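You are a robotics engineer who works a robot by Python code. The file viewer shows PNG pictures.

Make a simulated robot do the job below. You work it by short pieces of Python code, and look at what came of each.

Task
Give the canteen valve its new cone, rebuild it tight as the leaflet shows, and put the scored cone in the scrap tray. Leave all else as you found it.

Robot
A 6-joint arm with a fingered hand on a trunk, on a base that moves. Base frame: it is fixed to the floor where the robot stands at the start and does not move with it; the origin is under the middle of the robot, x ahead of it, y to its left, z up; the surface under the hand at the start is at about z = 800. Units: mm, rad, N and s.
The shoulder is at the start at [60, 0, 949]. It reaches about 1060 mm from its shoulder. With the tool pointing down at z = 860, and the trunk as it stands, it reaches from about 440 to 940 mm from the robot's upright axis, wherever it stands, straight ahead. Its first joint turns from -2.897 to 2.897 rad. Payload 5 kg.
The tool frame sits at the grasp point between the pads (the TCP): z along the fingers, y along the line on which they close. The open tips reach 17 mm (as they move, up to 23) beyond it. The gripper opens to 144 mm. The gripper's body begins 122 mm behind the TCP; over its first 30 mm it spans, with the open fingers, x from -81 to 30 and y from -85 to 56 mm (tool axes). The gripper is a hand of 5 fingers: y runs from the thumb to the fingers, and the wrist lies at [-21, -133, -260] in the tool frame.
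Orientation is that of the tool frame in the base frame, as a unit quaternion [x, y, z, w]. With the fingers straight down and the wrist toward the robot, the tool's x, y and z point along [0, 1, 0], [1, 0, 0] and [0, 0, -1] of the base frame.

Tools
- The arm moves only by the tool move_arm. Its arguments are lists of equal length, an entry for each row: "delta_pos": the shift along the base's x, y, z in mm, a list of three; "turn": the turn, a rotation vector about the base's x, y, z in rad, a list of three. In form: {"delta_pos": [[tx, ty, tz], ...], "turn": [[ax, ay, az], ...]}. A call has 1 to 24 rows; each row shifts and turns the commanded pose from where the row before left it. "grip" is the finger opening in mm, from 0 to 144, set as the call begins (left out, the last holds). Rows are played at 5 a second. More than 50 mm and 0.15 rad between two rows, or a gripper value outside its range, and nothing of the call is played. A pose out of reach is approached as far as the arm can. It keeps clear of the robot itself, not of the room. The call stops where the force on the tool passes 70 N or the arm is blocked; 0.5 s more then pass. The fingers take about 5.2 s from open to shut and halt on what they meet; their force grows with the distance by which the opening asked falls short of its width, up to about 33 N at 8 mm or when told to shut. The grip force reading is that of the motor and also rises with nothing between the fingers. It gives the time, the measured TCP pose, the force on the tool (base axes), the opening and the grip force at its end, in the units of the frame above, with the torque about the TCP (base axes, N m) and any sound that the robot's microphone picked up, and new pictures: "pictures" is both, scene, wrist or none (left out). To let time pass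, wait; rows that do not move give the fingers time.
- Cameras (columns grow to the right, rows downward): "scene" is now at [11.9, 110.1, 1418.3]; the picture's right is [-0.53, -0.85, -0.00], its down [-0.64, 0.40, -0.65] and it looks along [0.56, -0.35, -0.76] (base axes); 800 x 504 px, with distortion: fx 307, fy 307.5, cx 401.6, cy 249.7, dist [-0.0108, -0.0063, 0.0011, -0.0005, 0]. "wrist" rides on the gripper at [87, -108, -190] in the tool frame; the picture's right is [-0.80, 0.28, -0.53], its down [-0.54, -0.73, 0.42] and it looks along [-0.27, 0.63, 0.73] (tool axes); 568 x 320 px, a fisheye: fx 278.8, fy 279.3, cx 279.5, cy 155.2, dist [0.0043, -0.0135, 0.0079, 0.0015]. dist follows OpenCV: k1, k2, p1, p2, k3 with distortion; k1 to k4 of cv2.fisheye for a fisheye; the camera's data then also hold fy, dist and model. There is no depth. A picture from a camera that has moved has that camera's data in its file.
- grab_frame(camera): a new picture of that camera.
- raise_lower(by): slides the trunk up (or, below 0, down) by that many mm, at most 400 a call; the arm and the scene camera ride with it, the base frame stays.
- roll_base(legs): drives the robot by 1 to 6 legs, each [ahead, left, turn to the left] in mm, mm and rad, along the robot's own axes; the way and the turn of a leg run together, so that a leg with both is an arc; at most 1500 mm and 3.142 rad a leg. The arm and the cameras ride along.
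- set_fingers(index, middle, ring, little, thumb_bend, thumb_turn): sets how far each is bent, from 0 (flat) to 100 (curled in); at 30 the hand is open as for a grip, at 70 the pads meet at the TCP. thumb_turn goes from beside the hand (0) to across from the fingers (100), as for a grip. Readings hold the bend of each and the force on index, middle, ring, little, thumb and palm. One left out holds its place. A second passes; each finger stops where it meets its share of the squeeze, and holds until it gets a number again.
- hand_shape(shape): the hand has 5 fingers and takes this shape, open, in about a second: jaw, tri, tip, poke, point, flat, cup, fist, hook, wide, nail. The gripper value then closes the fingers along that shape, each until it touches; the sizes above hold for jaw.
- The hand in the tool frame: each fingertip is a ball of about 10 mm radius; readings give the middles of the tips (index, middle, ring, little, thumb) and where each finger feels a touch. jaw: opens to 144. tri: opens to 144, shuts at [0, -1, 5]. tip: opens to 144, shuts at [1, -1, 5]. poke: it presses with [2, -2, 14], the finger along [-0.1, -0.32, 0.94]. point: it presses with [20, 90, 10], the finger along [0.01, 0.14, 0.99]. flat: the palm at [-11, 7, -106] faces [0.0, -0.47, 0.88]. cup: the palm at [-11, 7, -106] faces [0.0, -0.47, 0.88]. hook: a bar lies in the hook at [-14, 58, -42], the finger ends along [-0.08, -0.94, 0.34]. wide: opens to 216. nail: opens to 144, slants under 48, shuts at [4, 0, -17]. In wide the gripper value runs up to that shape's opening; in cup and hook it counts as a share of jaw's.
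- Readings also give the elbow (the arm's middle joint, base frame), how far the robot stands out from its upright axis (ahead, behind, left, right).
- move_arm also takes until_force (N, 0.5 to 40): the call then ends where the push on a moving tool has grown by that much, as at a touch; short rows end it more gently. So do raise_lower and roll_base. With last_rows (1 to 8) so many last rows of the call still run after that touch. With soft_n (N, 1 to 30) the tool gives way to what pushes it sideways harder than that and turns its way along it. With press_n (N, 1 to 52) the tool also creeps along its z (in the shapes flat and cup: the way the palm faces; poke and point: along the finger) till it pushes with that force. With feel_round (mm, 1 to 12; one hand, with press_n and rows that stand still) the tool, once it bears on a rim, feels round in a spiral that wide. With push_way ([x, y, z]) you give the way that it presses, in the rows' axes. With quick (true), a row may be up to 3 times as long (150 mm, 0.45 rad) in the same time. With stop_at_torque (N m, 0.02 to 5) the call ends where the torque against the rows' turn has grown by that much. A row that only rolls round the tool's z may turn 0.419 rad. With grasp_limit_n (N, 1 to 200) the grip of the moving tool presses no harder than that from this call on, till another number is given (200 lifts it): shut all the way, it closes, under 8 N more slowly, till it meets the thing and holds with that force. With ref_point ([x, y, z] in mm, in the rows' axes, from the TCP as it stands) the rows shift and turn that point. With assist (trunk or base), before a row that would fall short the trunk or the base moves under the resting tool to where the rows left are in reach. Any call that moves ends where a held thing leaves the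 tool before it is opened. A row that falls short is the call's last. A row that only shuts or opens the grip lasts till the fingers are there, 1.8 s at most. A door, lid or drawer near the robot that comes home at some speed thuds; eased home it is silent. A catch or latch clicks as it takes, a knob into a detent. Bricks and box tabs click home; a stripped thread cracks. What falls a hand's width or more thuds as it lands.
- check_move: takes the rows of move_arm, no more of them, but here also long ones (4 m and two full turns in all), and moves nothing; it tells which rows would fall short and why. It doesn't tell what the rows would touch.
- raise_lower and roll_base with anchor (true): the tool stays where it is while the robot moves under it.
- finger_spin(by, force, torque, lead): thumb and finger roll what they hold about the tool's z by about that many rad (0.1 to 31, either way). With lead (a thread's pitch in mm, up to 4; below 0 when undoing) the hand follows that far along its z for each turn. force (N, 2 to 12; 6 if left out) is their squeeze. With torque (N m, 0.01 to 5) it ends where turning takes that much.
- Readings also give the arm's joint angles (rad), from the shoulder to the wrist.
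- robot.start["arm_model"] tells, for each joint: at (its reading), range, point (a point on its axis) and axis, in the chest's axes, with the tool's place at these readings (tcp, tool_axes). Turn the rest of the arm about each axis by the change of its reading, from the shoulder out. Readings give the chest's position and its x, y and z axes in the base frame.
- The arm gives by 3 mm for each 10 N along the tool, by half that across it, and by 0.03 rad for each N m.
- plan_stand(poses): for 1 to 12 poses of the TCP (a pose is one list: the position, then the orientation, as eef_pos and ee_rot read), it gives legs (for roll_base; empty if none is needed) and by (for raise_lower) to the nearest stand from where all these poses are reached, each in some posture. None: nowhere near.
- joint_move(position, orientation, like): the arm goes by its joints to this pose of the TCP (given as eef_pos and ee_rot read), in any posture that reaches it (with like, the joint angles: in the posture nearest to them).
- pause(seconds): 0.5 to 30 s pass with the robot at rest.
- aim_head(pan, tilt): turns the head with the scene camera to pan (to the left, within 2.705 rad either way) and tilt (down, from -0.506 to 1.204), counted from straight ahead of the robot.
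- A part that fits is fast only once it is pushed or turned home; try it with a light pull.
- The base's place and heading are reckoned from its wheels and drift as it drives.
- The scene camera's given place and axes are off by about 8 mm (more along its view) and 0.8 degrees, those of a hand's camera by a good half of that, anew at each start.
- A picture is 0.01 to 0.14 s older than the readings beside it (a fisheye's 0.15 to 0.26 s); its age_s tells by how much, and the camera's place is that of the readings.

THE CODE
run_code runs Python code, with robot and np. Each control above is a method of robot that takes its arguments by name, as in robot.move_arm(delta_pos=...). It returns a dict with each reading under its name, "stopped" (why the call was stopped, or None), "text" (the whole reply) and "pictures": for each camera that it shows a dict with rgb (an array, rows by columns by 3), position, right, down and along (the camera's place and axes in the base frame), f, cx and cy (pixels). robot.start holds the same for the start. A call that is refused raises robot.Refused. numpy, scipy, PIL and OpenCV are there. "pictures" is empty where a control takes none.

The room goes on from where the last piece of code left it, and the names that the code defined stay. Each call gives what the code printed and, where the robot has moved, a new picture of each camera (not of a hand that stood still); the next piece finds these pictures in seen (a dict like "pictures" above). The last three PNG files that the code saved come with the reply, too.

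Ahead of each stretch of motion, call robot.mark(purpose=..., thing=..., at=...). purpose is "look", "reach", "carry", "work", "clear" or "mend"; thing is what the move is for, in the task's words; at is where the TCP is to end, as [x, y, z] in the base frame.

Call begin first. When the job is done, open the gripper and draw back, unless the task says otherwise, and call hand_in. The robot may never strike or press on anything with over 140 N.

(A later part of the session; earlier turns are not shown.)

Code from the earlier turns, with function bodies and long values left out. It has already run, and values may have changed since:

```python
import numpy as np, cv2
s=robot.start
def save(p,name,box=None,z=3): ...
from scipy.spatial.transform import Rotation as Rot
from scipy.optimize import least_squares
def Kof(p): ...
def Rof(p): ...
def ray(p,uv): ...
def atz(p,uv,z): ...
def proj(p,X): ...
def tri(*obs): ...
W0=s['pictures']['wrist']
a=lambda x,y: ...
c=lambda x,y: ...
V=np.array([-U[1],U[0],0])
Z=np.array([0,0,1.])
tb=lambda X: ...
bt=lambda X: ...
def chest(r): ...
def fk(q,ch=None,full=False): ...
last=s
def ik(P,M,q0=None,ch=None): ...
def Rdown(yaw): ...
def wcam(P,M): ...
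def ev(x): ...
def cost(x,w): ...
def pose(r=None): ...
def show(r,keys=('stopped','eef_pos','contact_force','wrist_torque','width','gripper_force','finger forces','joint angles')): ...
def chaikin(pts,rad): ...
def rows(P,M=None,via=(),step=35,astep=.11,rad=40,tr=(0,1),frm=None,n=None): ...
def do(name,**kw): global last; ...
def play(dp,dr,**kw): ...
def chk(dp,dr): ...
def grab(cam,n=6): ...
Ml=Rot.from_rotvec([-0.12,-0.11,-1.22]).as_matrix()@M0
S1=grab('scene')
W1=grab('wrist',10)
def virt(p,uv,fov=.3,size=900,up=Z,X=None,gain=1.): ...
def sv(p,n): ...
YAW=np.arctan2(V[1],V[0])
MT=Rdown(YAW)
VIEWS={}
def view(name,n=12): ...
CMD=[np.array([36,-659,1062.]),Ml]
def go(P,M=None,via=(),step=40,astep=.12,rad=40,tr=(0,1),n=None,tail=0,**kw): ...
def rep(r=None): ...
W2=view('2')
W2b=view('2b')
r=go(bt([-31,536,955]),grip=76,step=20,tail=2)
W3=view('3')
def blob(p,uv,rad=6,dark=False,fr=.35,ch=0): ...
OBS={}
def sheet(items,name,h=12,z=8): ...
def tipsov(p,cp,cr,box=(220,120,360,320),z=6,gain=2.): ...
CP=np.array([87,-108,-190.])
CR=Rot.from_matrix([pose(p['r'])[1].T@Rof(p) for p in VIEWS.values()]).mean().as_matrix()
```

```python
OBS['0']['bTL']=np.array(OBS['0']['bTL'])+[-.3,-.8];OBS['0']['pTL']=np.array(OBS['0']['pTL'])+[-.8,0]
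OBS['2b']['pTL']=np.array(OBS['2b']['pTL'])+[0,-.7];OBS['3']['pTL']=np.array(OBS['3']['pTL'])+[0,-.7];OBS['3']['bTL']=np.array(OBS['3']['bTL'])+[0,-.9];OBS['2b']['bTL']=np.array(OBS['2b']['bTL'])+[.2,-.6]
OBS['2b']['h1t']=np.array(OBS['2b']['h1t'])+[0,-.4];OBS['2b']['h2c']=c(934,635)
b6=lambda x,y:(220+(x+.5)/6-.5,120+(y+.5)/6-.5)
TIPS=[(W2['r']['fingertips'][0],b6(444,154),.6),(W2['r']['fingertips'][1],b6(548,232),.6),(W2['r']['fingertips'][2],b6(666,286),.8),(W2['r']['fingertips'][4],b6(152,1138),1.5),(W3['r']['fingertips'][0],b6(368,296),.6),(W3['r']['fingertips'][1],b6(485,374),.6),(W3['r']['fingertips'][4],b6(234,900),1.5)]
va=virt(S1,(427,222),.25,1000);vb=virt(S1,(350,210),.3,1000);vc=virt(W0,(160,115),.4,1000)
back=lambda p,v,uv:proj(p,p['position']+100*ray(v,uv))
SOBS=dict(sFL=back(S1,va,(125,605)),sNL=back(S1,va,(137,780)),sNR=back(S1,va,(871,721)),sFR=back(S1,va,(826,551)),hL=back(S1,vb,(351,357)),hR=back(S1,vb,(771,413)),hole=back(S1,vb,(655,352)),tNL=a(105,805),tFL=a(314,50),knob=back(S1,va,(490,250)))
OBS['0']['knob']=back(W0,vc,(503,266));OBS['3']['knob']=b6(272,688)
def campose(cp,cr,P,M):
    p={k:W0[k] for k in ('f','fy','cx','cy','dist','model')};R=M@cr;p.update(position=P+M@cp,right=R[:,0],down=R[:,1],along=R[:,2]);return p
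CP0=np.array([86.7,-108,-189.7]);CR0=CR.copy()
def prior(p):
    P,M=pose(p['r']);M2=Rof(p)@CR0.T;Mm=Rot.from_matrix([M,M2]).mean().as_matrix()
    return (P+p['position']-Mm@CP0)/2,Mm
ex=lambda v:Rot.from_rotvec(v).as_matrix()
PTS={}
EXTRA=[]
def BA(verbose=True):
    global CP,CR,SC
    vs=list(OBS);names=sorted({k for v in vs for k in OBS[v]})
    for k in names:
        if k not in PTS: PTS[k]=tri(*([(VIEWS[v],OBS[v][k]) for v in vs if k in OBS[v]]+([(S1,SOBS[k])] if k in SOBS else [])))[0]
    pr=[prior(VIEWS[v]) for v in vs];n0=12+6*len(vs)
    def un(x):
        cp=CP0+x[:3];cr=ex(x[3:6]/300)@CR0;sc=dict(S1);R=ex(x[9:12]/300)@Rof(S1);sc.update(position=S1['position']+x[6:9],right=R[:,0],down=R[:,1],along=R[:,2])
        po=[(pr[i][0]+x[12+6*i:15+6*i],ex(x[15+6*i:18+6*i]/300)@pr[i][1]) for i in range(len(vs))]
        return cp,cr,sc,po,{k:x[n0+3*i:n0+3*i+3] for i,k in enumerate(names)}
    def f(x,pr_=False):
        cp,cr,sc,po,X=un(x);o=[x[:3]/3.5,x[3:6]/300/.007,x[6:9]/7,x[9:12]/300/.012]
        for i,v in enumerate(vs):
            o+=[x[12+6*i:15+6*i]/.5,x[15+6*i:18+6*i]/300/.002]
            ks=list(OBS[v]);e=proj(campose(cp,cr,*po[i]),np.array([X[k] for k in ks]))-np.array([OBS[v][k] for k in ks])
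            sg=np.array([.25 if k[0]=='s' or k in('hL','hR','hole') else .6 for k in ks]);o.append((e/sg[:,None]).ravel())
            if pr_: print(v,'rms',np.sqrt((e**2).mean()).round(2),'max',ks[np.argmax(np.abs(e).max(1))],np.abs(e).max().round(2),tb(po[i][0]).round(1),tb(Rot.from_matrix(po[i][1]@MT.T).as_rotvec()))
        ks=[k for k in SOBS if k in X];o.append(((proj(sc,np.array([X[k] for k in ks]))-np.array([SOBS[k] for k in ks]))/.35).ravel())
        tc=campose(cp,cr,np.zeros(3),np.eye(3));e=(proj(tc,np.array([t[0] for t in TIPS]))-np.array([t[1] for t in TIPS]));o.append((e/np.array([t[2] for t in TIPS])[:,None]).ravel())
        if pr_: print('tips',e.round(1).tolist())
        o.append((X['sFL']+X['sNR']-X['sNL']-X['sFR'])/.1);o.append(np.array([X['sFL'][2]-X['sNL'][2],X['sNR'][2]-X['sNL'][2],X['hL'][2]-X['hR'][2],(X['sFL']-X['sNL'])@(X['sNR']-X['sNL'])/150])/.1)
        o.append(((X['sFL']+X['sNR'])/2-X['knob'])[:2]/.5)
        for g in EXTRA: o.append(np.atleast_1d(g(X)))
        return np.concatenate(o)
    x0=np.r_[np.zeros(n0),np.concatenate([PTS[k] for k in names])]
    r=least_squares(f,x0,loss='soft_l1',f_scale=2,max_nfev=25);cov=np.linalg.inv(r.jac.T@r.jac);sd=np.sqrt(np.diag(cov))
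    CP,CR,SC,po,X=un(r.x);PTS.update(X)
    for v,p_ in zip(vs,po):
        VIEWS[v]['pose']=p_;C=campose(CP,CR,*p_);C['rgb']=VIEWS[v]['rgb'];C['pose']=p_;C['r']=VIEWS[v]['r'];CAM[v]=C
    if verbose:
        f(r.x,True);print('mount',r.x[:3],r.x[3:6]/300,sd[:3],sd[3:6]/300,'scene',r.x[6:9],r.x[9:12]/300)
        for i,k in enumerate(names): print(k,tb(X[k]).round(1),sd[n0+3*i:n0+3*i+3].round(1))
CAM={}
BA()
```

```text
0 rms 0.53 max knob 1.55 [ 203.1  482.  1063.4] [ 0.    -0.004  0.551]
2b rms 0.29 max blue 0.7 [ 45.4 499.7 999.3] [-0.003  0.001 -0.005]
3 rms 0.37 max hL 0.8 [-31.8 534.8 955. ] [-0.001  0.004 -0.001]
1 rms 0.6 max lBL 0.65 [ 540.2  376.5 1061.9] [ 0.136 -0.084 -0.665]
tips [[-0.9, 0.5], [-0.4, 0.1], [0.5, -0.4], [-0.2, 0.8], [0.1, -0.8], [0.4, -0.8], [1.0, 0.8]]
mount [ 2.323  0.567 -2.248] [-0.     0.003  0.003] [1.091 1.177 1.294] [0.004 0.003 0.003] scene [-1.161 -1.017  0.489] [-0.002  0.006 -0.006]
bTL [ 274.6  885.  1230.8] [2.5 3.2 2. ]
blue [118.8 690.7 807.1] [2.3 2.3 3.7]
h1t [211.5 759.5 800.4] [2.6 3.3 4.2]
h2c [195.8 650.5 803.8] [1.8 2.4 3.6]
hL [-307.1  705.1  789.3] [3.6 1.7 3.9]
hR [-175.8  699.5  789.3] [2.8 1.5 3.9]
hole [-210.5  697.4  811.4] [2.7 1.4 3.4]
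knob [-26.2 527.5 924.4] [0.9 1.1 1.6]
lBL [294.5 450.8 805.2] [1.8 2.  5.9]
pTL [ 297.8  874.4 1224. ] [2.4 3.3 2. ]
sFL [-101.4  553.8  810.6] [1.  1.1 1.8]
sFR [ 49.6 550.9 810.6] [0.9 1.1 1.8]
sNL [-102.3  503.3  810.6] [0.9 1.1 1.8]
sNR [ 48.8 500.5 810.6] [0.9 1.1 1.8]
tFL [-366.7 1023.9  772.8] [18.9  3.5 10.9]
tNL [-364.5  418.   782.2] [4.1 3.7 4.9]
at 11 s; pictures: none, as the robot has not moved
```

```python
INT=np.zeros(4)
def campose(cp,cr,P,M,it=None):
    it=INT if it is None else it
    p=dict(f=W0['f']*(1+it[0]/300),fy=W0['fy']*(1+it[0]/300),cx=W0['cx']+it[1],cy=W0['cy']+it[2],dist=W0['dist']+[it[3]/300,0,0,0],model='fisheye');R=M@cr;p.update(position=P+M@cp,right=R[:,0],down=R[:,1],along=R[:,2]);return p
SG={}
def BA(verbose=True,si=(3,3,3,2),use_scene=1.):
    global CP,CR,SC,INT
    vs=list(OBS);names=sorted({k for v in vs for k in OBS[v]})
    for k in names:
        if k not in PTS: PTS[k]=tri(*([(VIEWS[v],OBS[v][k]) for v in vs if k in OBS[v]]+([(S1,SOBS[k])] if k in SOBS else [])))[0]
    pr=[prior(VIEWS[v]) for v in vs];n1=19;n0=n1+6*len(vs)
    def un(x):
        cp=CP0+x[:3];cr=ex(x[3:6]/300)@CR0;sc=dict(S1);R=ex(x[9:12]/300)@Rof(S1);sc.update(position=S1['position']+x[6:9],right=R[:,0],down=R[:,1],along=R[:,2],f=S1['f']+x[16],fy=S1['fy']+x[16],cx=S1['cx']+x[17],cy=S1['cy']+x[18])
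        po=[(pr[i][0]+x[n1+6*i:n1+3+6*i],ex(x[n1+3+6*i:n1+6+6*i]/300)@pr[i][1]) for i in range(len(vs))]
        return cp,cr,sc,po,{k:x[n0+3*i:n0+3*i+3] for i,k in enumerate(names)}
    def f(x,pr_=False):
        cp,cr,sc,po,X=un(x);it=x[12:16];o=[x[:3]/3.5,x[3:6]/300/.007,x[6:9]/7,x[9:12]/300/.012,it/np.array(si),x[16:19]/np.array(si[:3])]
        for i,v in enumerate(vs):
            o+=[x[n1+6*i:n1+3+6*i]/.5,x[n1+3+6*i:n1+6+6*i]/300/.002]
            ks=list(OBS[v]);e=proj(campose(cp,cr,*po[i],it),np.array([X[k] for k in ks]))-np.array([OBS[v][k] for k in ks])
            sg=np.array([SG.get(k,.25 if k[0]=='s' or k in('hL','hR','hole') else .6) for k in ks]);o.append((e/sg[:,None]).ravel())
            if pr_: print(v,'rms',np.sqrt((e**2).mean()).round(2),'max',ks[np.argmax(np.abs(e).max(1))],np.abs(e).max().round(2),tb(po[i][0]).round(1),tb(Rot.from_matrix(po[i][1]@MT.T).as_rotvec()))
        ks=[k for k in SOBS if k in X];e=proj(sc,np.array([X[k] for k in ks]))-np.array([SOBS[k] for k in ks]);o.append((use_scene*e/.35).ravel())
        if pr_: print('scene',dict(zip(ks,e.round(1).tolist())))
        tc=campose(cp,cr,np.zeros(3),np.eye(3),it);e=(proj(tc,np.array([t[0] for t in TIPS]))-np.array([t[1] for t in TIPS]));o.append((e/np.array([t[2] for t in TIPS])[:,None]).ravel())
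        if pr_: print('tips',e.round(1).tolist())
        o.append((X['sFL']+X['sNR']-X['sNL']-X['sFR'])/.1);o.append(np.array([X['sFL'][2]-X['sNL'][2],X['sNR'][2]-X['sNL'][2],X['hL'][2]-X['hR'][2],(X['sFL']-X['sNL'])@(X['sNR']-X['sNL'])/150])/.1)
        o.append(((X['sFL']+X['sNR'])/2-X['knob'])[:2]/.5)
        for g in EXTRA: o.append(np.atleast_1d(g(X)))
        return np.concatenate(o)
    x0=np.r_[np.zeros(n0),np.concatenate([PTS[k] for k in names])]
    r=least_squares(f,x0,loss='soft_l1',f_scale=2,max_nfev=40);cov=np.linalg.inv(r.jac.T@r.jac);sd=np.sqrt(np.diag(cov))
    CP,CR,SC,po,X=un(r.x);PTS.update(X);INT=r.x[12:16]
    for v,p_ in zip(vs,po):
        VIEWS[v]['pose']=p_;C=campose(CP,CR,*p_);C['rgb']=VIEWS[v]['rgb'];C['pose']=p_;C['r']=VIEWS[v]['r'];CAM[v]=C
    if verbose:
        f(r.x,True);print('cost',r.cost,r.nfev,'mount',r.x[:3],r.x[3:6]/300,sd[:3],sd[3:6]/300,'scene',r.x[6:9],r.x[9:12]/300,'int',r.x[12:19],sd[12:19])
        for i,k in enumerate(names): print(k,tb(X[k]).round(1),sd[n0+3*i:n0+3*i+3].round(1))
EXTRA=[lambda X:np.array([X['tFL'][2]-X['tNL'][2],X['h2c'][2]-X['tNL'][2]-6,X['h1t'][2]-X['h2c'][2],X['blue'][2]-X['tNL'][2]-7,X['hR'][2]-X['tNL'][2]-5,(X['lBL'][2]-X['tNL'][2]-3)/2])/1.5,
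 lambda X:np.array([np.cross(X['hole']-X['hL'],X['hR']-X['hL'])[2]/130/.3,np.cross(X['sNR']-X['sNL'],X['hR']-X['hL'])[2]/150/2])]
BA()
```

```text
0 rms 0.26 max knob 0.78 [ 203.1  481.7 1063.7] [ 0.002 -0.001  0.556]
2b rms 0.19 max blue 0.5 [ 45.1 499.9 998.9] [-0.001  0.    -0.004]
3 rms 0.16 max sNL 0.32 [-31.  535.2 954.8] [-0.002  0.001 -0.002]
1 rms 0.13 max lBL 0.15 [ 540.1  376.9 1062. ] [ 0.138 -0.082 -0.666]
scene {'sFL': [0.1, 0.1], 'sNL': [0.0, 0.2], 'sNR': [-0.2, -0.0], 'sFR': [0.1, -0.1], 'hL': [-0.1, -0.1], 'hR': [0.1, 0.3], 'hole': [-0.1, 0.2], 'tNL': [0.1, -0.2], 'tFL': [0.0, -0.1], 'knob': [0.0, -0.2]}
tips [[-0.9, 0.7], [-0.5, 0.3], [0.3, -0.1], [0.1, 0.8], [0.2, -0.7], [0.4, -0.6], [1.3, 0.8]]
cost 21.20034875282633 18 mount [ 3.779 -0.635 -0.928] [-0.003 -0.004  0.002] [1.021 1.469 1.56 ] [0.006 0.005 0.004] scene [ 3.865 -5.49  -1.691] [ 0.003 -0.001 -0.013] int [ 0.531 -0.201  0.483 -1.046  2.127 -0.799 -1.18 ] [1.677 1.725 1.735 1.205 2.198 2.435 2.461]
bTL [ 272.1  885.1 1236. ] [3.  2.9 2.6]
blue [118.2 693.9 807.1] [1.7 1.9 2.5]
h1t [209.7 759.7 805.3] [2.  2.4 2.5]
h2c [195.2 652.6 805.5] [1.5 1.9 2.3]
hL [-294.7  691.5  804.3] [2.1 1.5 2.2]
hR [-169.8  688.7  804.3] [1.7 1.3 2.2]
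hole [-204.9  689.5  821. ] [1.8 1.3 2.2]
knob [-25.2 527.8 925.2] [0.8 1.  1.4]
lBL [294.8 453.  803. ] [1.4 1.6 3.4]
pTL [ 295.4  874.4 1229.3] [3.  3.  2.6]
sFL [-99.7 554.  811.9] [0.9 1.  1.4]
sFR [ 50.1 551.7 811.9] [0.9 1.  1.4]
sNL [-100.4  503.7  811.9] [0.9 1.  1.4]
sNR [ 49.4 501.4 811.9] [0.8 1.  1.4]
tFL [-339.   985.1  799.1] [4.7 2.5 2.7]
tNL [-349.1  413.4  799.3] [2.4 2.  2.3]
at 11 s; pictures: none, as the robot has not moved
```

```python
BA(si=(.7,.5,.5,.5))
AX=tb((PTS['sFL']+PTS['sNR'])/2)[:2]
def side(p,uv,z0,z1,hw=35,k=8,gain=1.8,gam=.8):
    # picture on the upright plane through the axis uv that faces the camera
    o=bt([uv[0],uv[1],0]);d=o-p['position'];d[2]=0;d/=np.linalg.norm(d);rr=np.cross(d,Z)
    gx,gz=np.meshgrid(np.arange(-hw,hw,1/k),np.arange(z1,z0,-1/k));X=o+gx[...,None]*rr+gz[...,None]*Z
    q=proj(p,X.reshape(-1,3)).reshape(*gx.shape,2).astype(np.float32)
    im=tone(cv2.remap(p['rgb'],q[...,0],q[...,1],cv2.INTER_LANCZOS4),gain,gam)
    for z in range(int(np.ceil(z0/10))*10,int(z1),10):
        y=int((z1-z)*k);cv2.line(im,(hw*k-8,y),(hw*k+8,y),(0,255,0));cv2.putText(im,str(z),(2,y+4),0,.45,(0,255,0))
    cv2.line(im,(hw*k,0),(hw*k,im.shape[0]),(0,255,0));return im
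def tone(im,gain=1.8,gam=.8): return (255*np.clip(im/255*gain,0,1)**gam).astype(np.uint8)
def top(p,uv,z,hw=35,k=8,gain=1.8,gam=.8,rs=()):
    gx,gy=np.meshgrid(np.arange(-hw,hw,1/k),np.arange(hw,-hw,-1/k));X=bt(np.stack([uv[0]+gx,uv[1]+gy,z+0*gx],-1))
    q=proj(p,X.reshape(-1,3)).reshape(*gx.shape,2).astype(np.float32)
    im=tone(cv2.remap(p['rgb'],q[...,0],q[...,1],cv2.INTER_LANCZOS4),gain,gam)
    cv2.drawMarker(im,(hw*k,hw*k),(0,255,0),cv2.MARKER_CROSS,16,1)
    for r_ in rs: cv2.circle(im,(hw*k,hw*k),int(r_*k),(0,255,0),1)
    return im
sv(np.hstack([top(CAM[v],AX,925.3,gain=3,rs=[20]) for v in('0','2b','3')]),'a.png')
sv(np.hstack([side(p,AX,790,960,k=6) for p in(SC,CAM['0'],CAM['2b'],CAM['3'])]),'b.png')
for p in (SC,CAM['0'],CAM['2b'],CAM['3']):
    d=tb(p['position'])-[*AX,900];print(d,d[2]/np.hypot(*d[:2]))
```

```text
0 rms 0.27 max knob 0.81 [ 203.1  481.8 1063.7] [ 0.002 -0.001  0.556]
2b rms 0.19 max blue 0.53 [ 45.1 499.9 998.9] [-0.001  0.    -0.004]
3 rms 0.16 max sNL 0.34 [-31.1 535.2 954.8] [-0.002  0.    -0.002]
1 rms 0.11 max lBL 0.11 [ 540.1  376.9 1062. ] [ 0.138 -0.082 -0.666]
scene {'sFL': [0.1, 0.1], 'sNL': [0.0, 0.2], 'sNR': [-0.2, -0.0], 'sFR': [0.1, -0.1], 'hL': [-0.0, -0.1], 'hR': [0.1, 0.3], 'hole': [-0.1, 0.2], 'tNL': [0.1, -0.2], 'tFL': [0.0, -0.1], 'knob': [0.0, -0.2]}
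tips [[-0.9, 0.7], [-0.5, 0.3], [0.3, -0.1], [0.2, 0.7], [0.3, -0.7], [0.4, -0.6], [1.4, 0.7]]
cost 22.15216978458563 14 mount [ 3.806 -0.546 -0.967] [-0.005 -0.004  0.001] [0.951 1.2   1.18 ] [0.003 0.003 0.003] scene [ 5.921 -7.21  -4.814] [ 0.004  0.004 -0.014] int [-0.068 -0.022  0.042 -0.184  0.212 -0.022 -0.053] [0.64  0.487 0.488 0.468 0.693 0.496 0.497]
bTL [ 272.5  885.5 1235.7] [2.3 2.8 2.1]
blue [118.3 693.9 806.8] [1.7 1.9 2.4]
h1t [210.  759.8 805.1] [1.9 2.4 2.5]
h2c [195.4 652.5 805.3] [1.4 1.9 2.2]
hL [-295.   691.4  804.2] [2.1 1.4 2.1]
hR [-170.1  688.7  804.1] [1.6 1.2 2.1]
hole [-205.2  689.4  820.9] [1.7 1.2 2.1]
knob [-25.3 527.6 925.3] [0.8 1.  1.4]
lBL [295.  452.9 802.7] [1.2 1.5 3.1]
pTL [ 295.8  874.8 1229. ] [2.3 2.9 2.1]
sFL [-99.9 553.7 811.9] [0.9 1.  1.4]
sFR [ 50.  551.4 811.8] [0.8 0.9 1.4]
sNL [-100.6  503.4  811.9] [0.9 1.  1.4]
sNR [ 49.3 501.1 811.9] [0.8 0.9 1.4]
tFL [-339.7  985.6  798.8] [4.6 2.3 2.6]
tNL [-349.4  413.3  799. ] [2.3 1.9 2.1]
[ -70.59  -567.134  513.586] 0.898647608034992
[ 208.711 -185.998  354.064] 1.2664903392151885
[ -20.464 -135.43   289.748] 2.1154462650780275
[ -96.431 -100.199  245.725] 1.7669899271482994
at 11 s; pictures: a.png, b.png
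```

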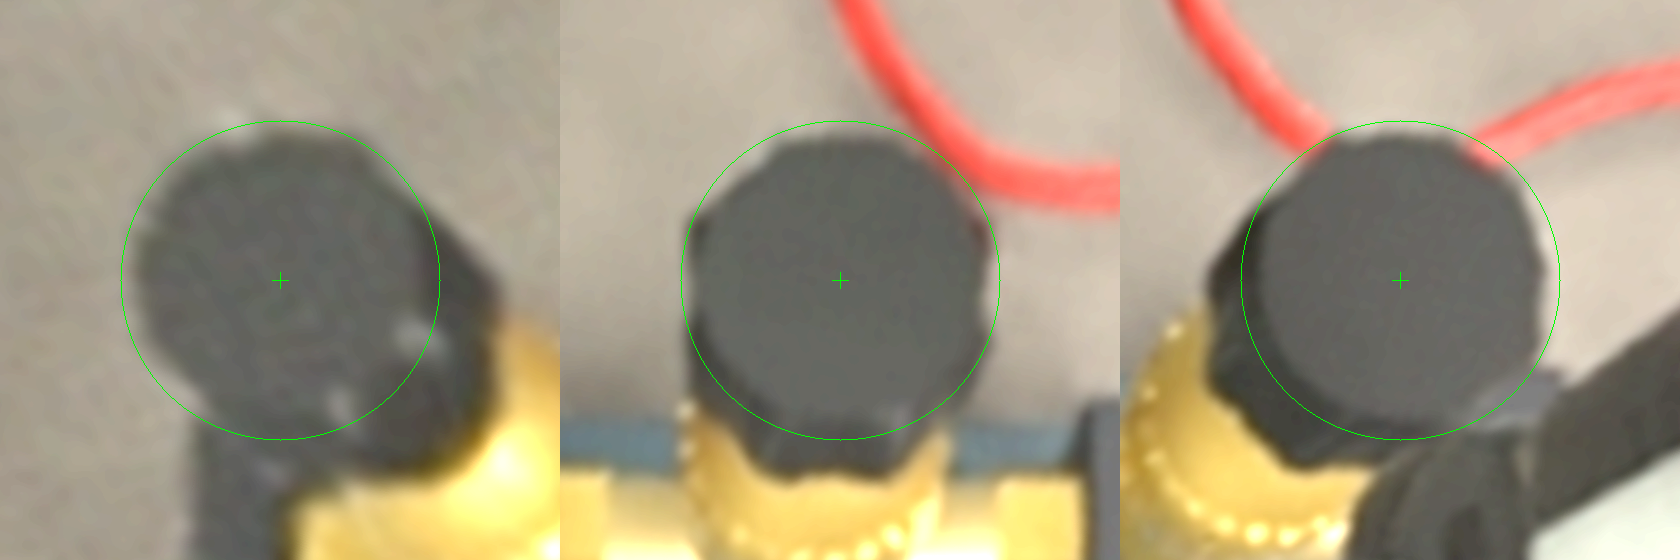

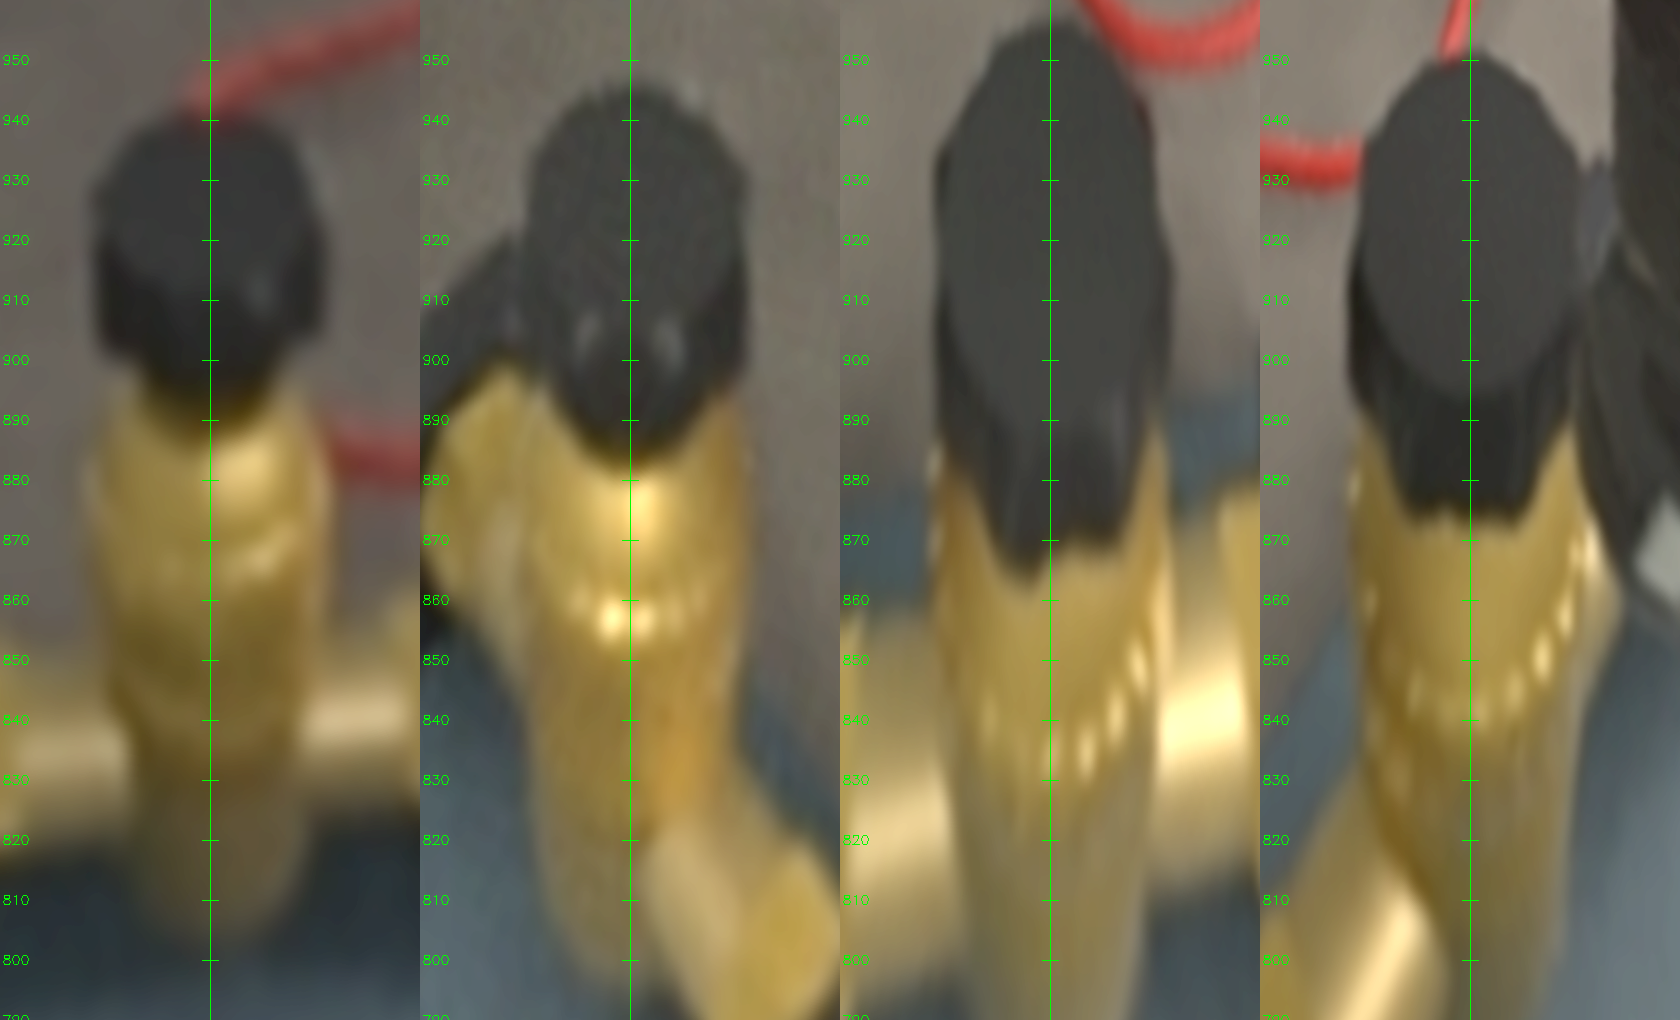

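```python
G=bt([-25.3,527.0,922.5])
robot.mark(purpose='reach',thing='valve knob',at=G.tolist())
r=go(G,via=[bt([-25.3,527,942])],grip=54,step=10,rad=10)
def grip(w,n=1,**kw):
    r=do('move_arm',delta_pos=[[0,0,0]]*n,turn=[[0,0,0]]*n,grip=w,**kw);rep(r);print('   tips',[r['fingertips'][i] for i in(0,1,4)]);return r
r=grip(24,1,grasp_limit_n=25)
W4=view('4')
def cam(name):
    p=VIEWS[name];po=p.get('pose') or prior(p);C=campose(CP,CR,*po);C.update(rgb=p['rgb'],pose=po,r=p['r']);CAM[name]=C;return C
def near(p,name='a.png',box=(190,130,370,300),z=6,gain=2.,gam=.8):
    im=tone(cv2.resize(p['rgb'][box[1]:box[3],box[0]:box[2]],None,fx=z,fy=z,interpolation=cv2.INTER_LANCZOS4),gain,gam)
    if name: sv(im,name)
    return im
near(W4);print(r['text'])
```

```text
stop: None | t 12.4 cmd [-25.3 527.  922.5] meas [-26.  526.6 922.4] fk [-26.7 525.4 924. ] rot [-0.002  0.001 -0.001] 
   F [ 0.9 -0.9 -0.3] T [-0.   -0.01 -0.05] w 53.5 gf 0.1 [0.0, 0.0, 0.0, 0.0, 0.0, 0.0] chest [-0.4, 0.2, 949.7]
stop: None | t 13.7 cmd [-25.3 527.  922.5] meas [-25.9 526.6 922.3] fk [-26.8 525.5 924. ] rot [ 0.     0.    -0.001] 
   F [-0.6 -0.7  0.1] T [0.03 0.02 0.02] w 34.5 gf 17.3 [8.6, 6.7, 0.0, 0.1, 15.8, 0.1] chest [-0.3, 0.2, 949.7]
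    mean force [-0.06, 0.06, -0.07]
    touch [[8.3, 20.8, 5.2], [-7.9, 20.3, 4.9], None, None, [1.5, -18.8, 4.3]]
   tips [[12.6, 25.7, 5.9], [-13.3, 26.1, 5.2], [0.4, -26.9, 3.0]]
clock: 13.7
eef_pos: [460.9, -256.1, 922.3]
ee_rot: [0.874, 0.485, 0.0, 0.0]
contact_force: [-0.3, 0.9, 0.1]
mean force: [-0.06, 0.06, -0.07]
wrist_torque: [0.0, -0.04, 0.02]
width: 34.5
gripper_force: 17.3
shape: tri
bend: [61.0, 62.0, 99.0, 100.0, 60.0, 100.0]
finger forces: [8.6, 6.7, 0.0, 0.1, 15.8, 0.1]
fingertips: [[12.6, 25.7, 5.9], [-13.3, 26.1, 5.2], [-35.7, -10.3, -86.9], [-50.9, -9.3, -95.6], [0.4, -26.9, 3.0]]
touch: [[8.3, 20.8, 5.2], [-7.9, 20.3, 4.9], -, -, [1.5, -18.8, 4.3]]
joint angles: [0.635, -0.258, 0.0, 2.211, -0.072, 0.635, -0.3]
elbow: [16.8, 31.1, 1302.9]
joints allow a turn about the tool's z of: [0.0, 0.0]
trunk travel left (down, up): [-358.0, 232.0]
robot x, y, heading: [2.3, -1.6, -0.004]
stands out: [529.0, 319.0, 319.0, 348.0]
chest position: [-0.3, 0.2, 949.7]
chest axes: [[1.0, 0.0, -0.0003], [0.0, 1.0, 0.0001], [0.0003, -0.0001, 1.0]]
head pan, tilt: [-0.557, 0.857]
at 14 s; pictures: scene, wrist, a.png
```

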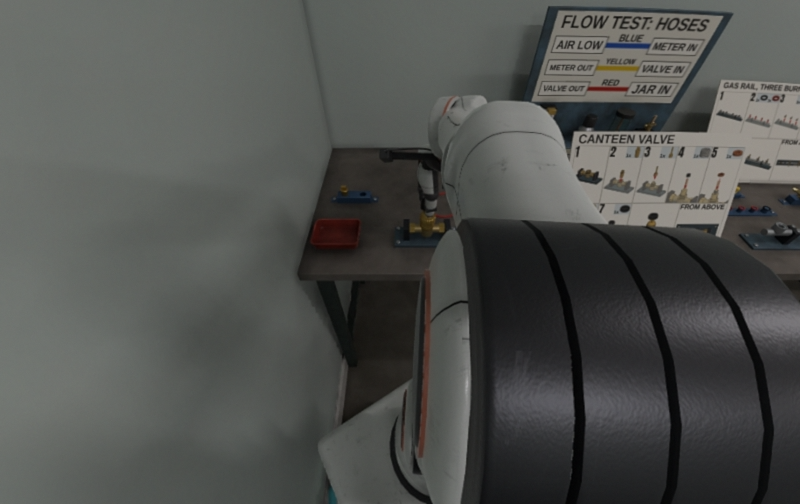

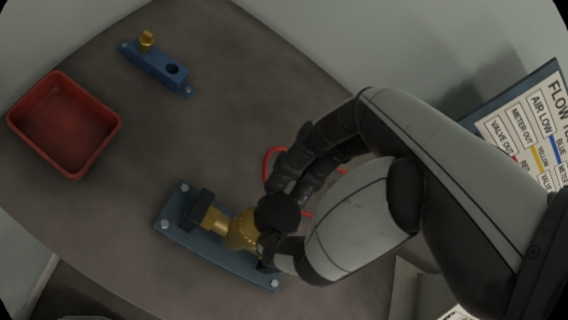

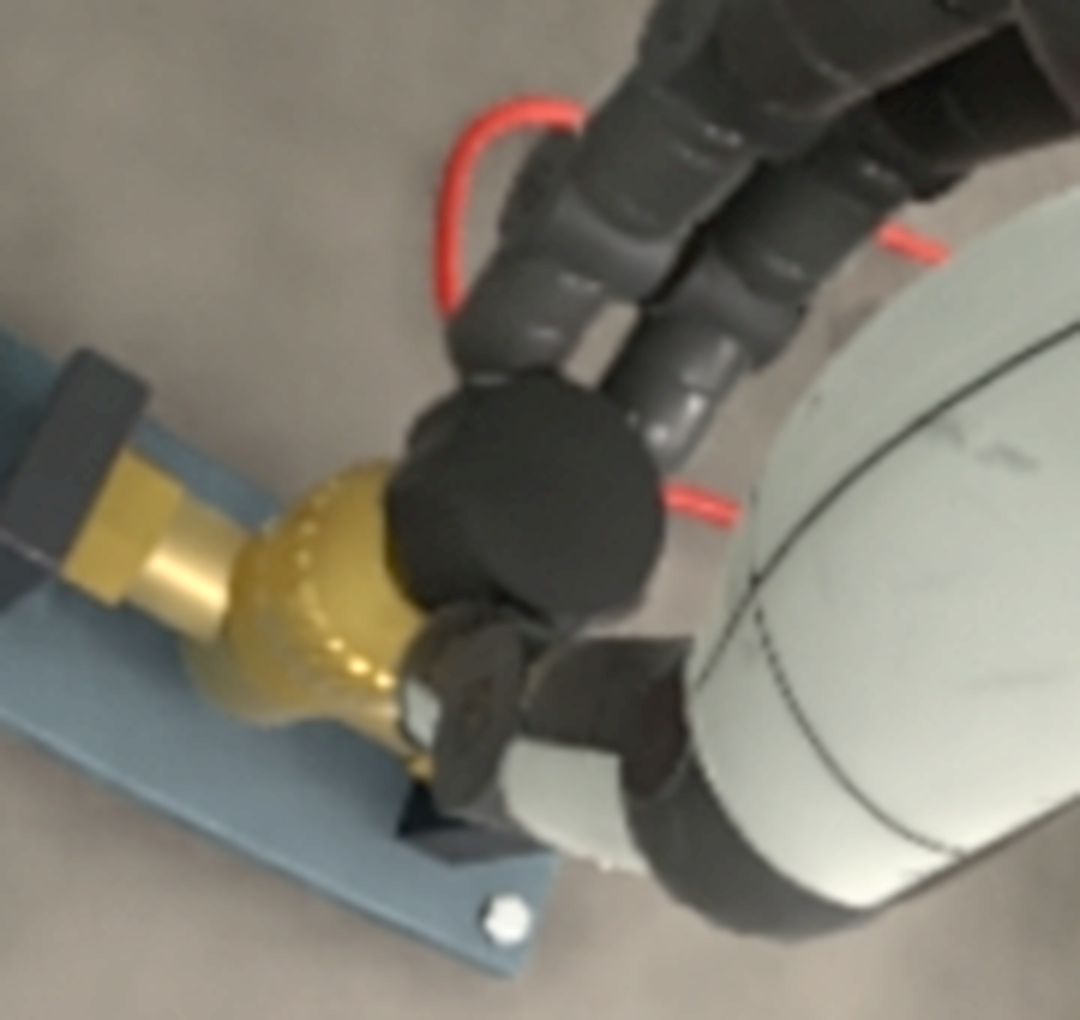

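```python
def rel(dps,drs=None,**kw):
    dps=bt(np.array(dps,float));drs=np.zeros_like(dps) if drs is None else bt(np.array(drs,float))
    r=play(dps,drs,**kw)
    if r['stopped'] or 'press_n' in kw or 'soft_n' in kw:
        CMD[0]=pose()[0]
        if np.abs(drs).sum()>0: CMD[1]=pose()[1]
    else:
        CMD[0]=CMD[0]+dps.sum(0)
        for d_ in drs: CMD[1]=ex(d_)@CMD[1]
    rep(r);print('   tips',[r['fingertips'][i] for i in(0,1,4)]);return r
robot.mark(purpose='work',thing='valve knob',at=(G+[0,0,30]).tolist())
r=rel([[0,0,0]]+[[0,0,1.5]]*6,grip=18,until_force=22)
W5=view('5');near(W5)
```

```text
stop: None | t 15.4 cmd [-25.3 527.  931.5] meas [-25.  524.6 931.2] fk [-26.7 523.9 932.4] rot [ 0.     0.    -0.001] 
   F [ 0.5 -0.4 -0.8] T [0. 0. 0.] w 35.4 gf 17.3 [9.2, 8.2, 0.0, 0.0, 15.3, 0.0] chest [-0.4, 0.3, 949.7]
    touch [[8.4, 21.3, 4.9], [-7.6, 20.4, 5.2], None, None, [1.1, -19.1, 2.7]]
    heard pop
   tips [[13.4, 25.7, 4.5], [-11.9, 26.3, 4.7], [0.4, -26.9, 3.0]]
at 15 s; pictures: scene, wrist, a.png
```

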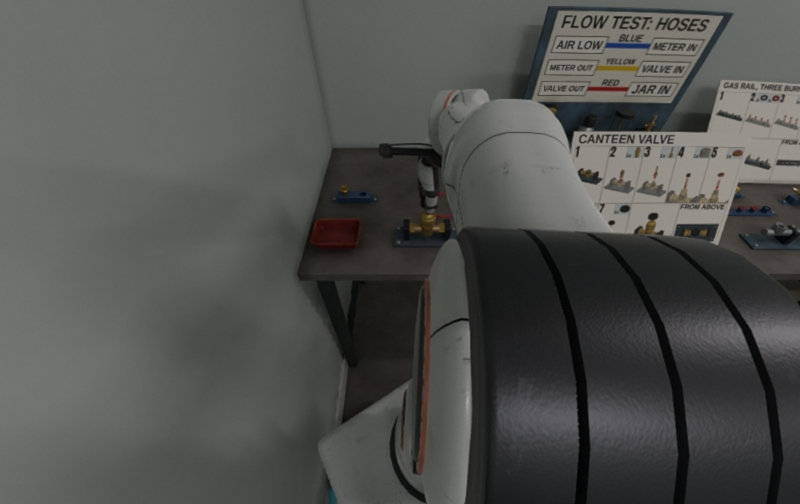

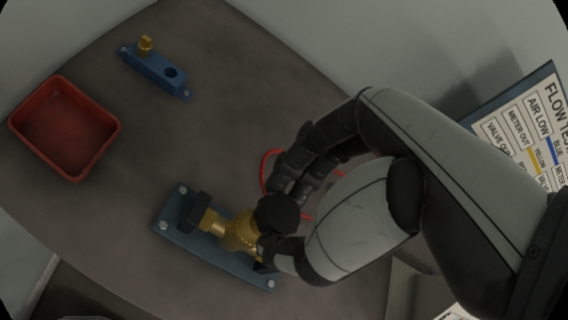

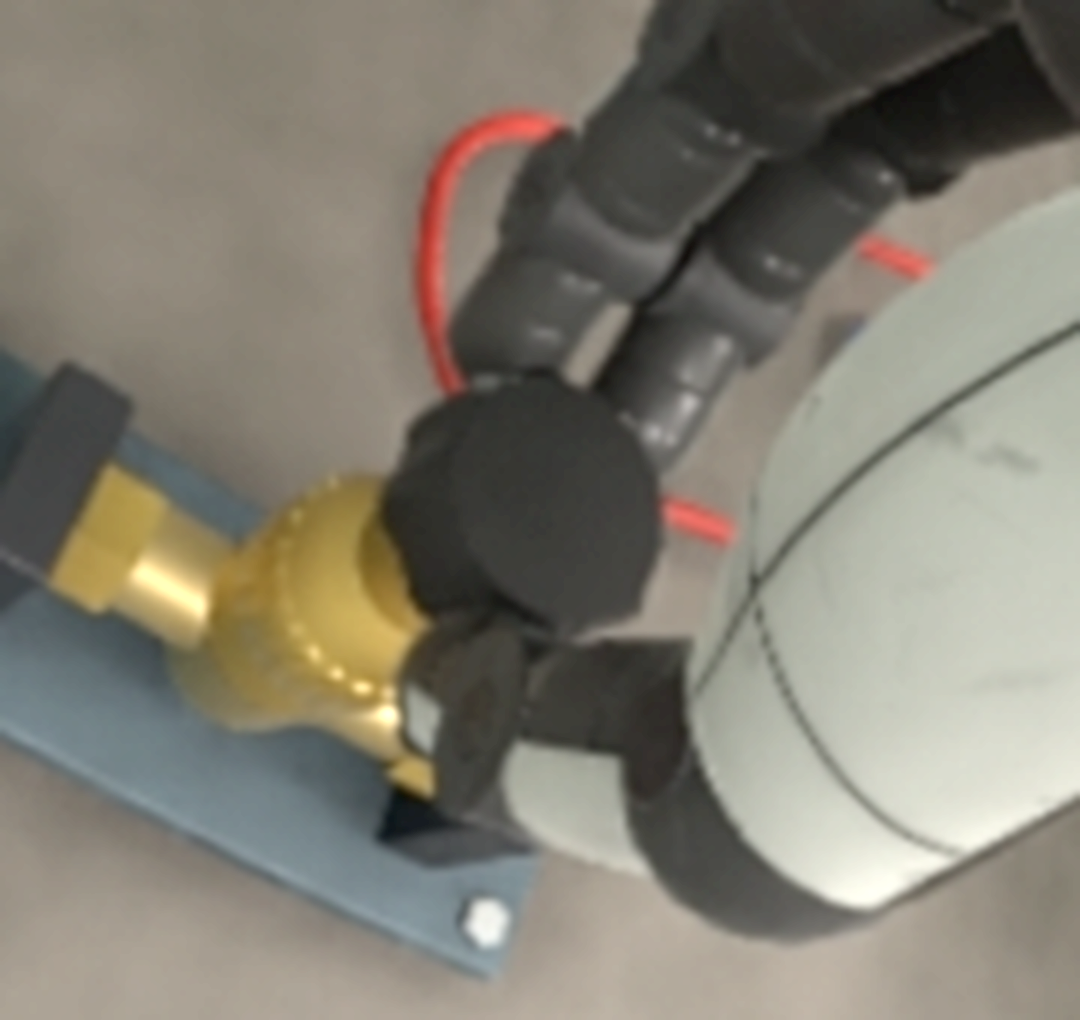

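```python
KN=np.array([-125.,622.])
robot.mark(purpose='carry',thing='valve knob',at=bt([*KN,814]).tolist())
r=go(bt([*KN,828]),via=[bt([-25.3,527.5,972]),bt([*KN,950])],step=26,rad=22)
W6=view('6')
r=rel([[0,0,-2.5]]*9,until_force=2.5)
W7=view('7');near(W7);save(W7,'b.png')
```

```text
stop: None | t 18.9 cmd [-125.  622.  828.] meas [-126.8  620.9  830. ] fk [-126.7  620.2  829.7] rot [-0.002  0.001 -0.001] 
   F [ 0.7 -0.5 -0.3] T [-0.03  0.01  0.  ] w 31.8 gf 25.0 [12.4, 9.2, 0.0, 0.0, 21.0, 0.1] chest [0.1, -0.3, 948.8]
    touch [[8.9, 21.2, 4.8], [-9.8, 19.8, 4.6], None, None, [1.2, -17.8, 4.0]]
stop: stopped in row 7: the force on the tool changed by as much as was asked; the commanded pose now lies on the row's line, as far along as the tool got | t 20.8 cmd [-126.2  620.7  817.5] meas [-126.2  620.7  817.5] fk [-127.5  620.1  818.3] rot [-0.002  0.001 -0.001] 
   F [ 0.1 -0.   0.1] T [ 0.02  0.   -0.01] w 34.0 gf 25.1 [13.9, 11.2, 0.1, 0.1, 21.6, 0.0] chest [0.1, -0.3, 948.7]
    touch [[8.9, 19.9, 3.5], [-8.1, 19.4, 4.6], None, None, [0.3, -19.6, 3.8]]
    stopped in row 7 the force on the tool changed by as much as was asked; the commanded pose now lies on the row's line, as far along as the tool got
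   tips [[14.2, 25.4, 5.4], [-11.3, 26.3, 5.0], [-0.9, -27.0, 2.5]]
at 21 s; pictures: scene, wrist, a.png, b.png
```

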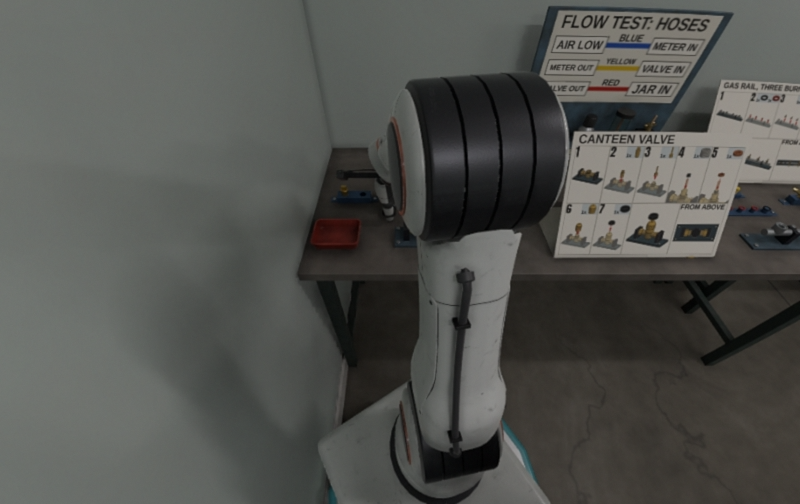

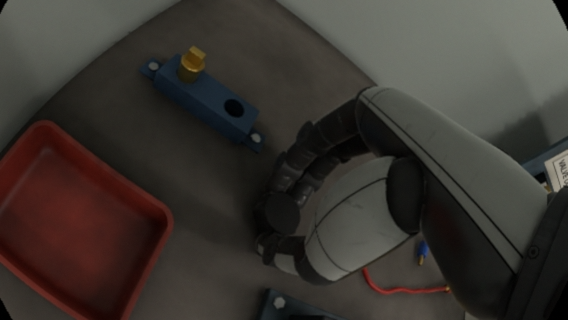

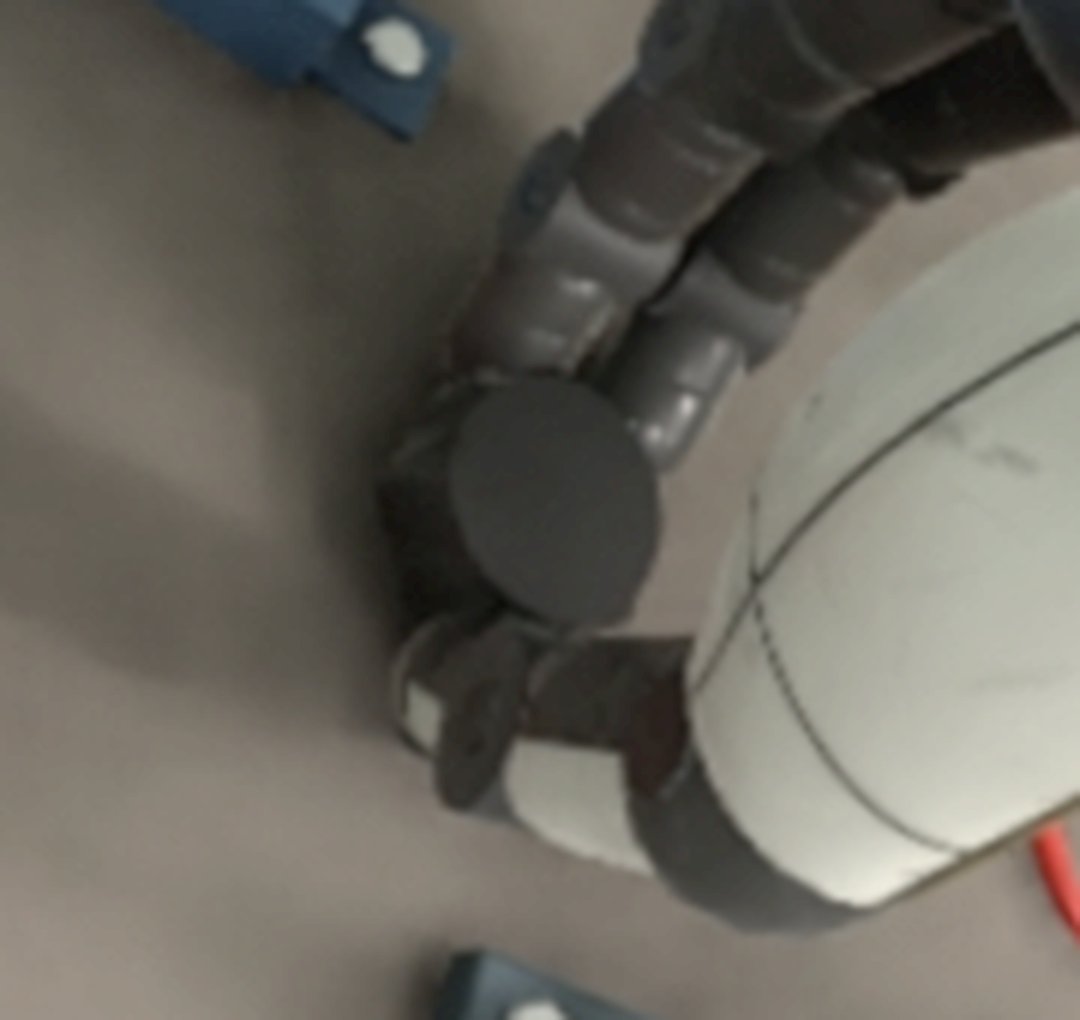

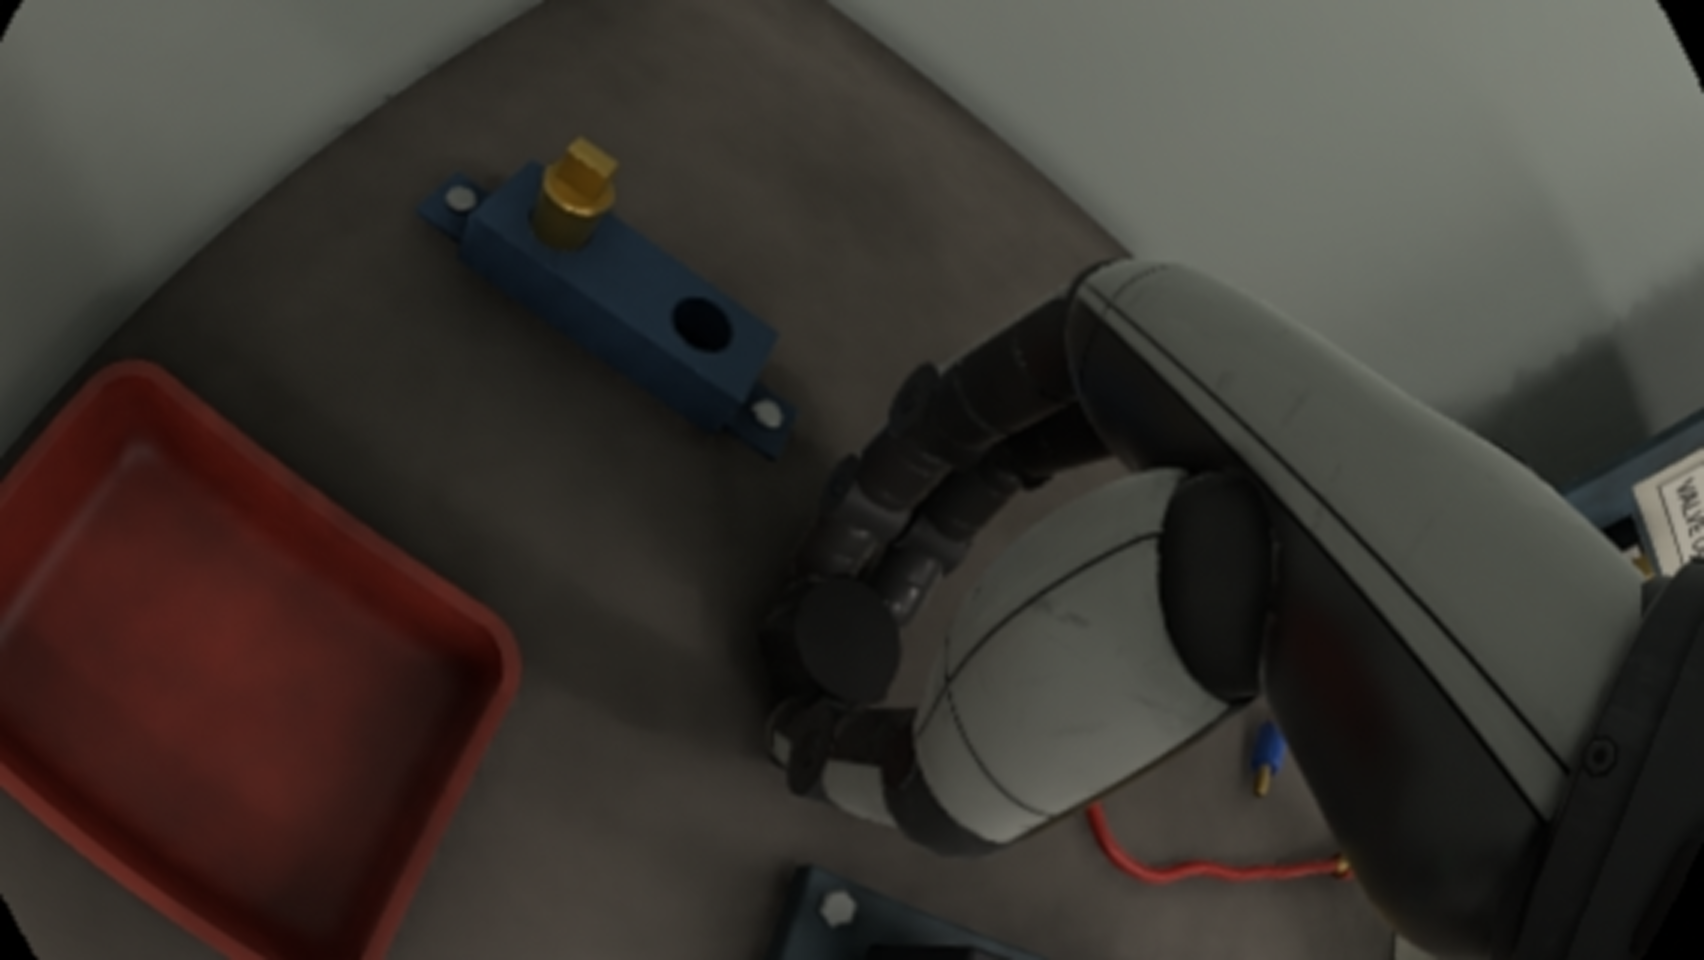

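```python
KNOB_TCP=tb(pose()[0])
robot.mark(purpose='clear',thing='valve knob',at=bt([*KNOB_TCP[:2],860]).tolist())
r=grip(50)
W8=view('8')
robot.mark(purpose='reach',thing='valve cap',at=bt([*AX,878]).tolist())
r=go(bt([-25.3,527.5,950]),via=[bt([*KNOB_TCP[:2],955])],step=30,rad=50,grip=60)
r=do('hand_shape',shape='tip');rep();print(r['fingertips'])
W9=view('9');near(W9,'a.png',box=(170,150,350,320));near(W8,'b.png')
```

```text
stop: None | t 22.3 cmd [-126.2  620.7  817.5] meas [-126.9  621.4  817. ] fk [-126.7  619.5  817.7] rot [ 0.     0.    -0.001] 
   F [-0.1 -0.6  0.9] T [ 0.03  0.05 -0.01] w 53.6 gf 10.2 [1.0, 0.1, 0.0, 0.0, 0.5, 0.0] chest [-0.0, -0.3, 948.8]
    mean force [-0.11, 0.16, 0.8]
    touch [[17.1, 40.5, 18.3], None, None, None, [4.9, -40.4, 17.2]]
   tips [[12.6, 38.3, 5.3], [-12.4, 33.3, 5.3], [0.1, -36.9, 3.9]]
stop: None | t 25.0 cmd [-25.3 527.5 950. ] meas [-24.1 526.5 949.2] fk [-24.7 526.2 950.3] rot [ 0.001  0.002 -0.001] 
   F [-0.4  0.7  0.1] T [ 0.    0.01 -0.03] w 60.0 gf 0.0 [0.0, 0.0, 0.1, 0.0, 0.0, 0.1] chest [0.7, 0.3, 947.4]
stop: None | t 25.9 cmd [-25.3 527.5 950. ] meas [-24.4 526.6 949. ] fk [-24.6 526.4 950.2] rot [-0.003 -0.001 -0.006] 
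   F [-0.1  0.6  0.1] T [0.01 0.02 0.04] w 143.1 gf 0.0 [0.0, 0.0, 0.1, 0.1, 0.0, 0.0] chest [0.7, 0.3, 947.4]
[[1.1, 80.4, 3.9], [-12.9, -6.2, -62.5], [-34.9, -10.4, -79.2], [-51.9, -12.3, -87.9], [0.0, -81.9, 2.9]]
at 26 s; pictures: scene, wrist, a.png, b.png
```

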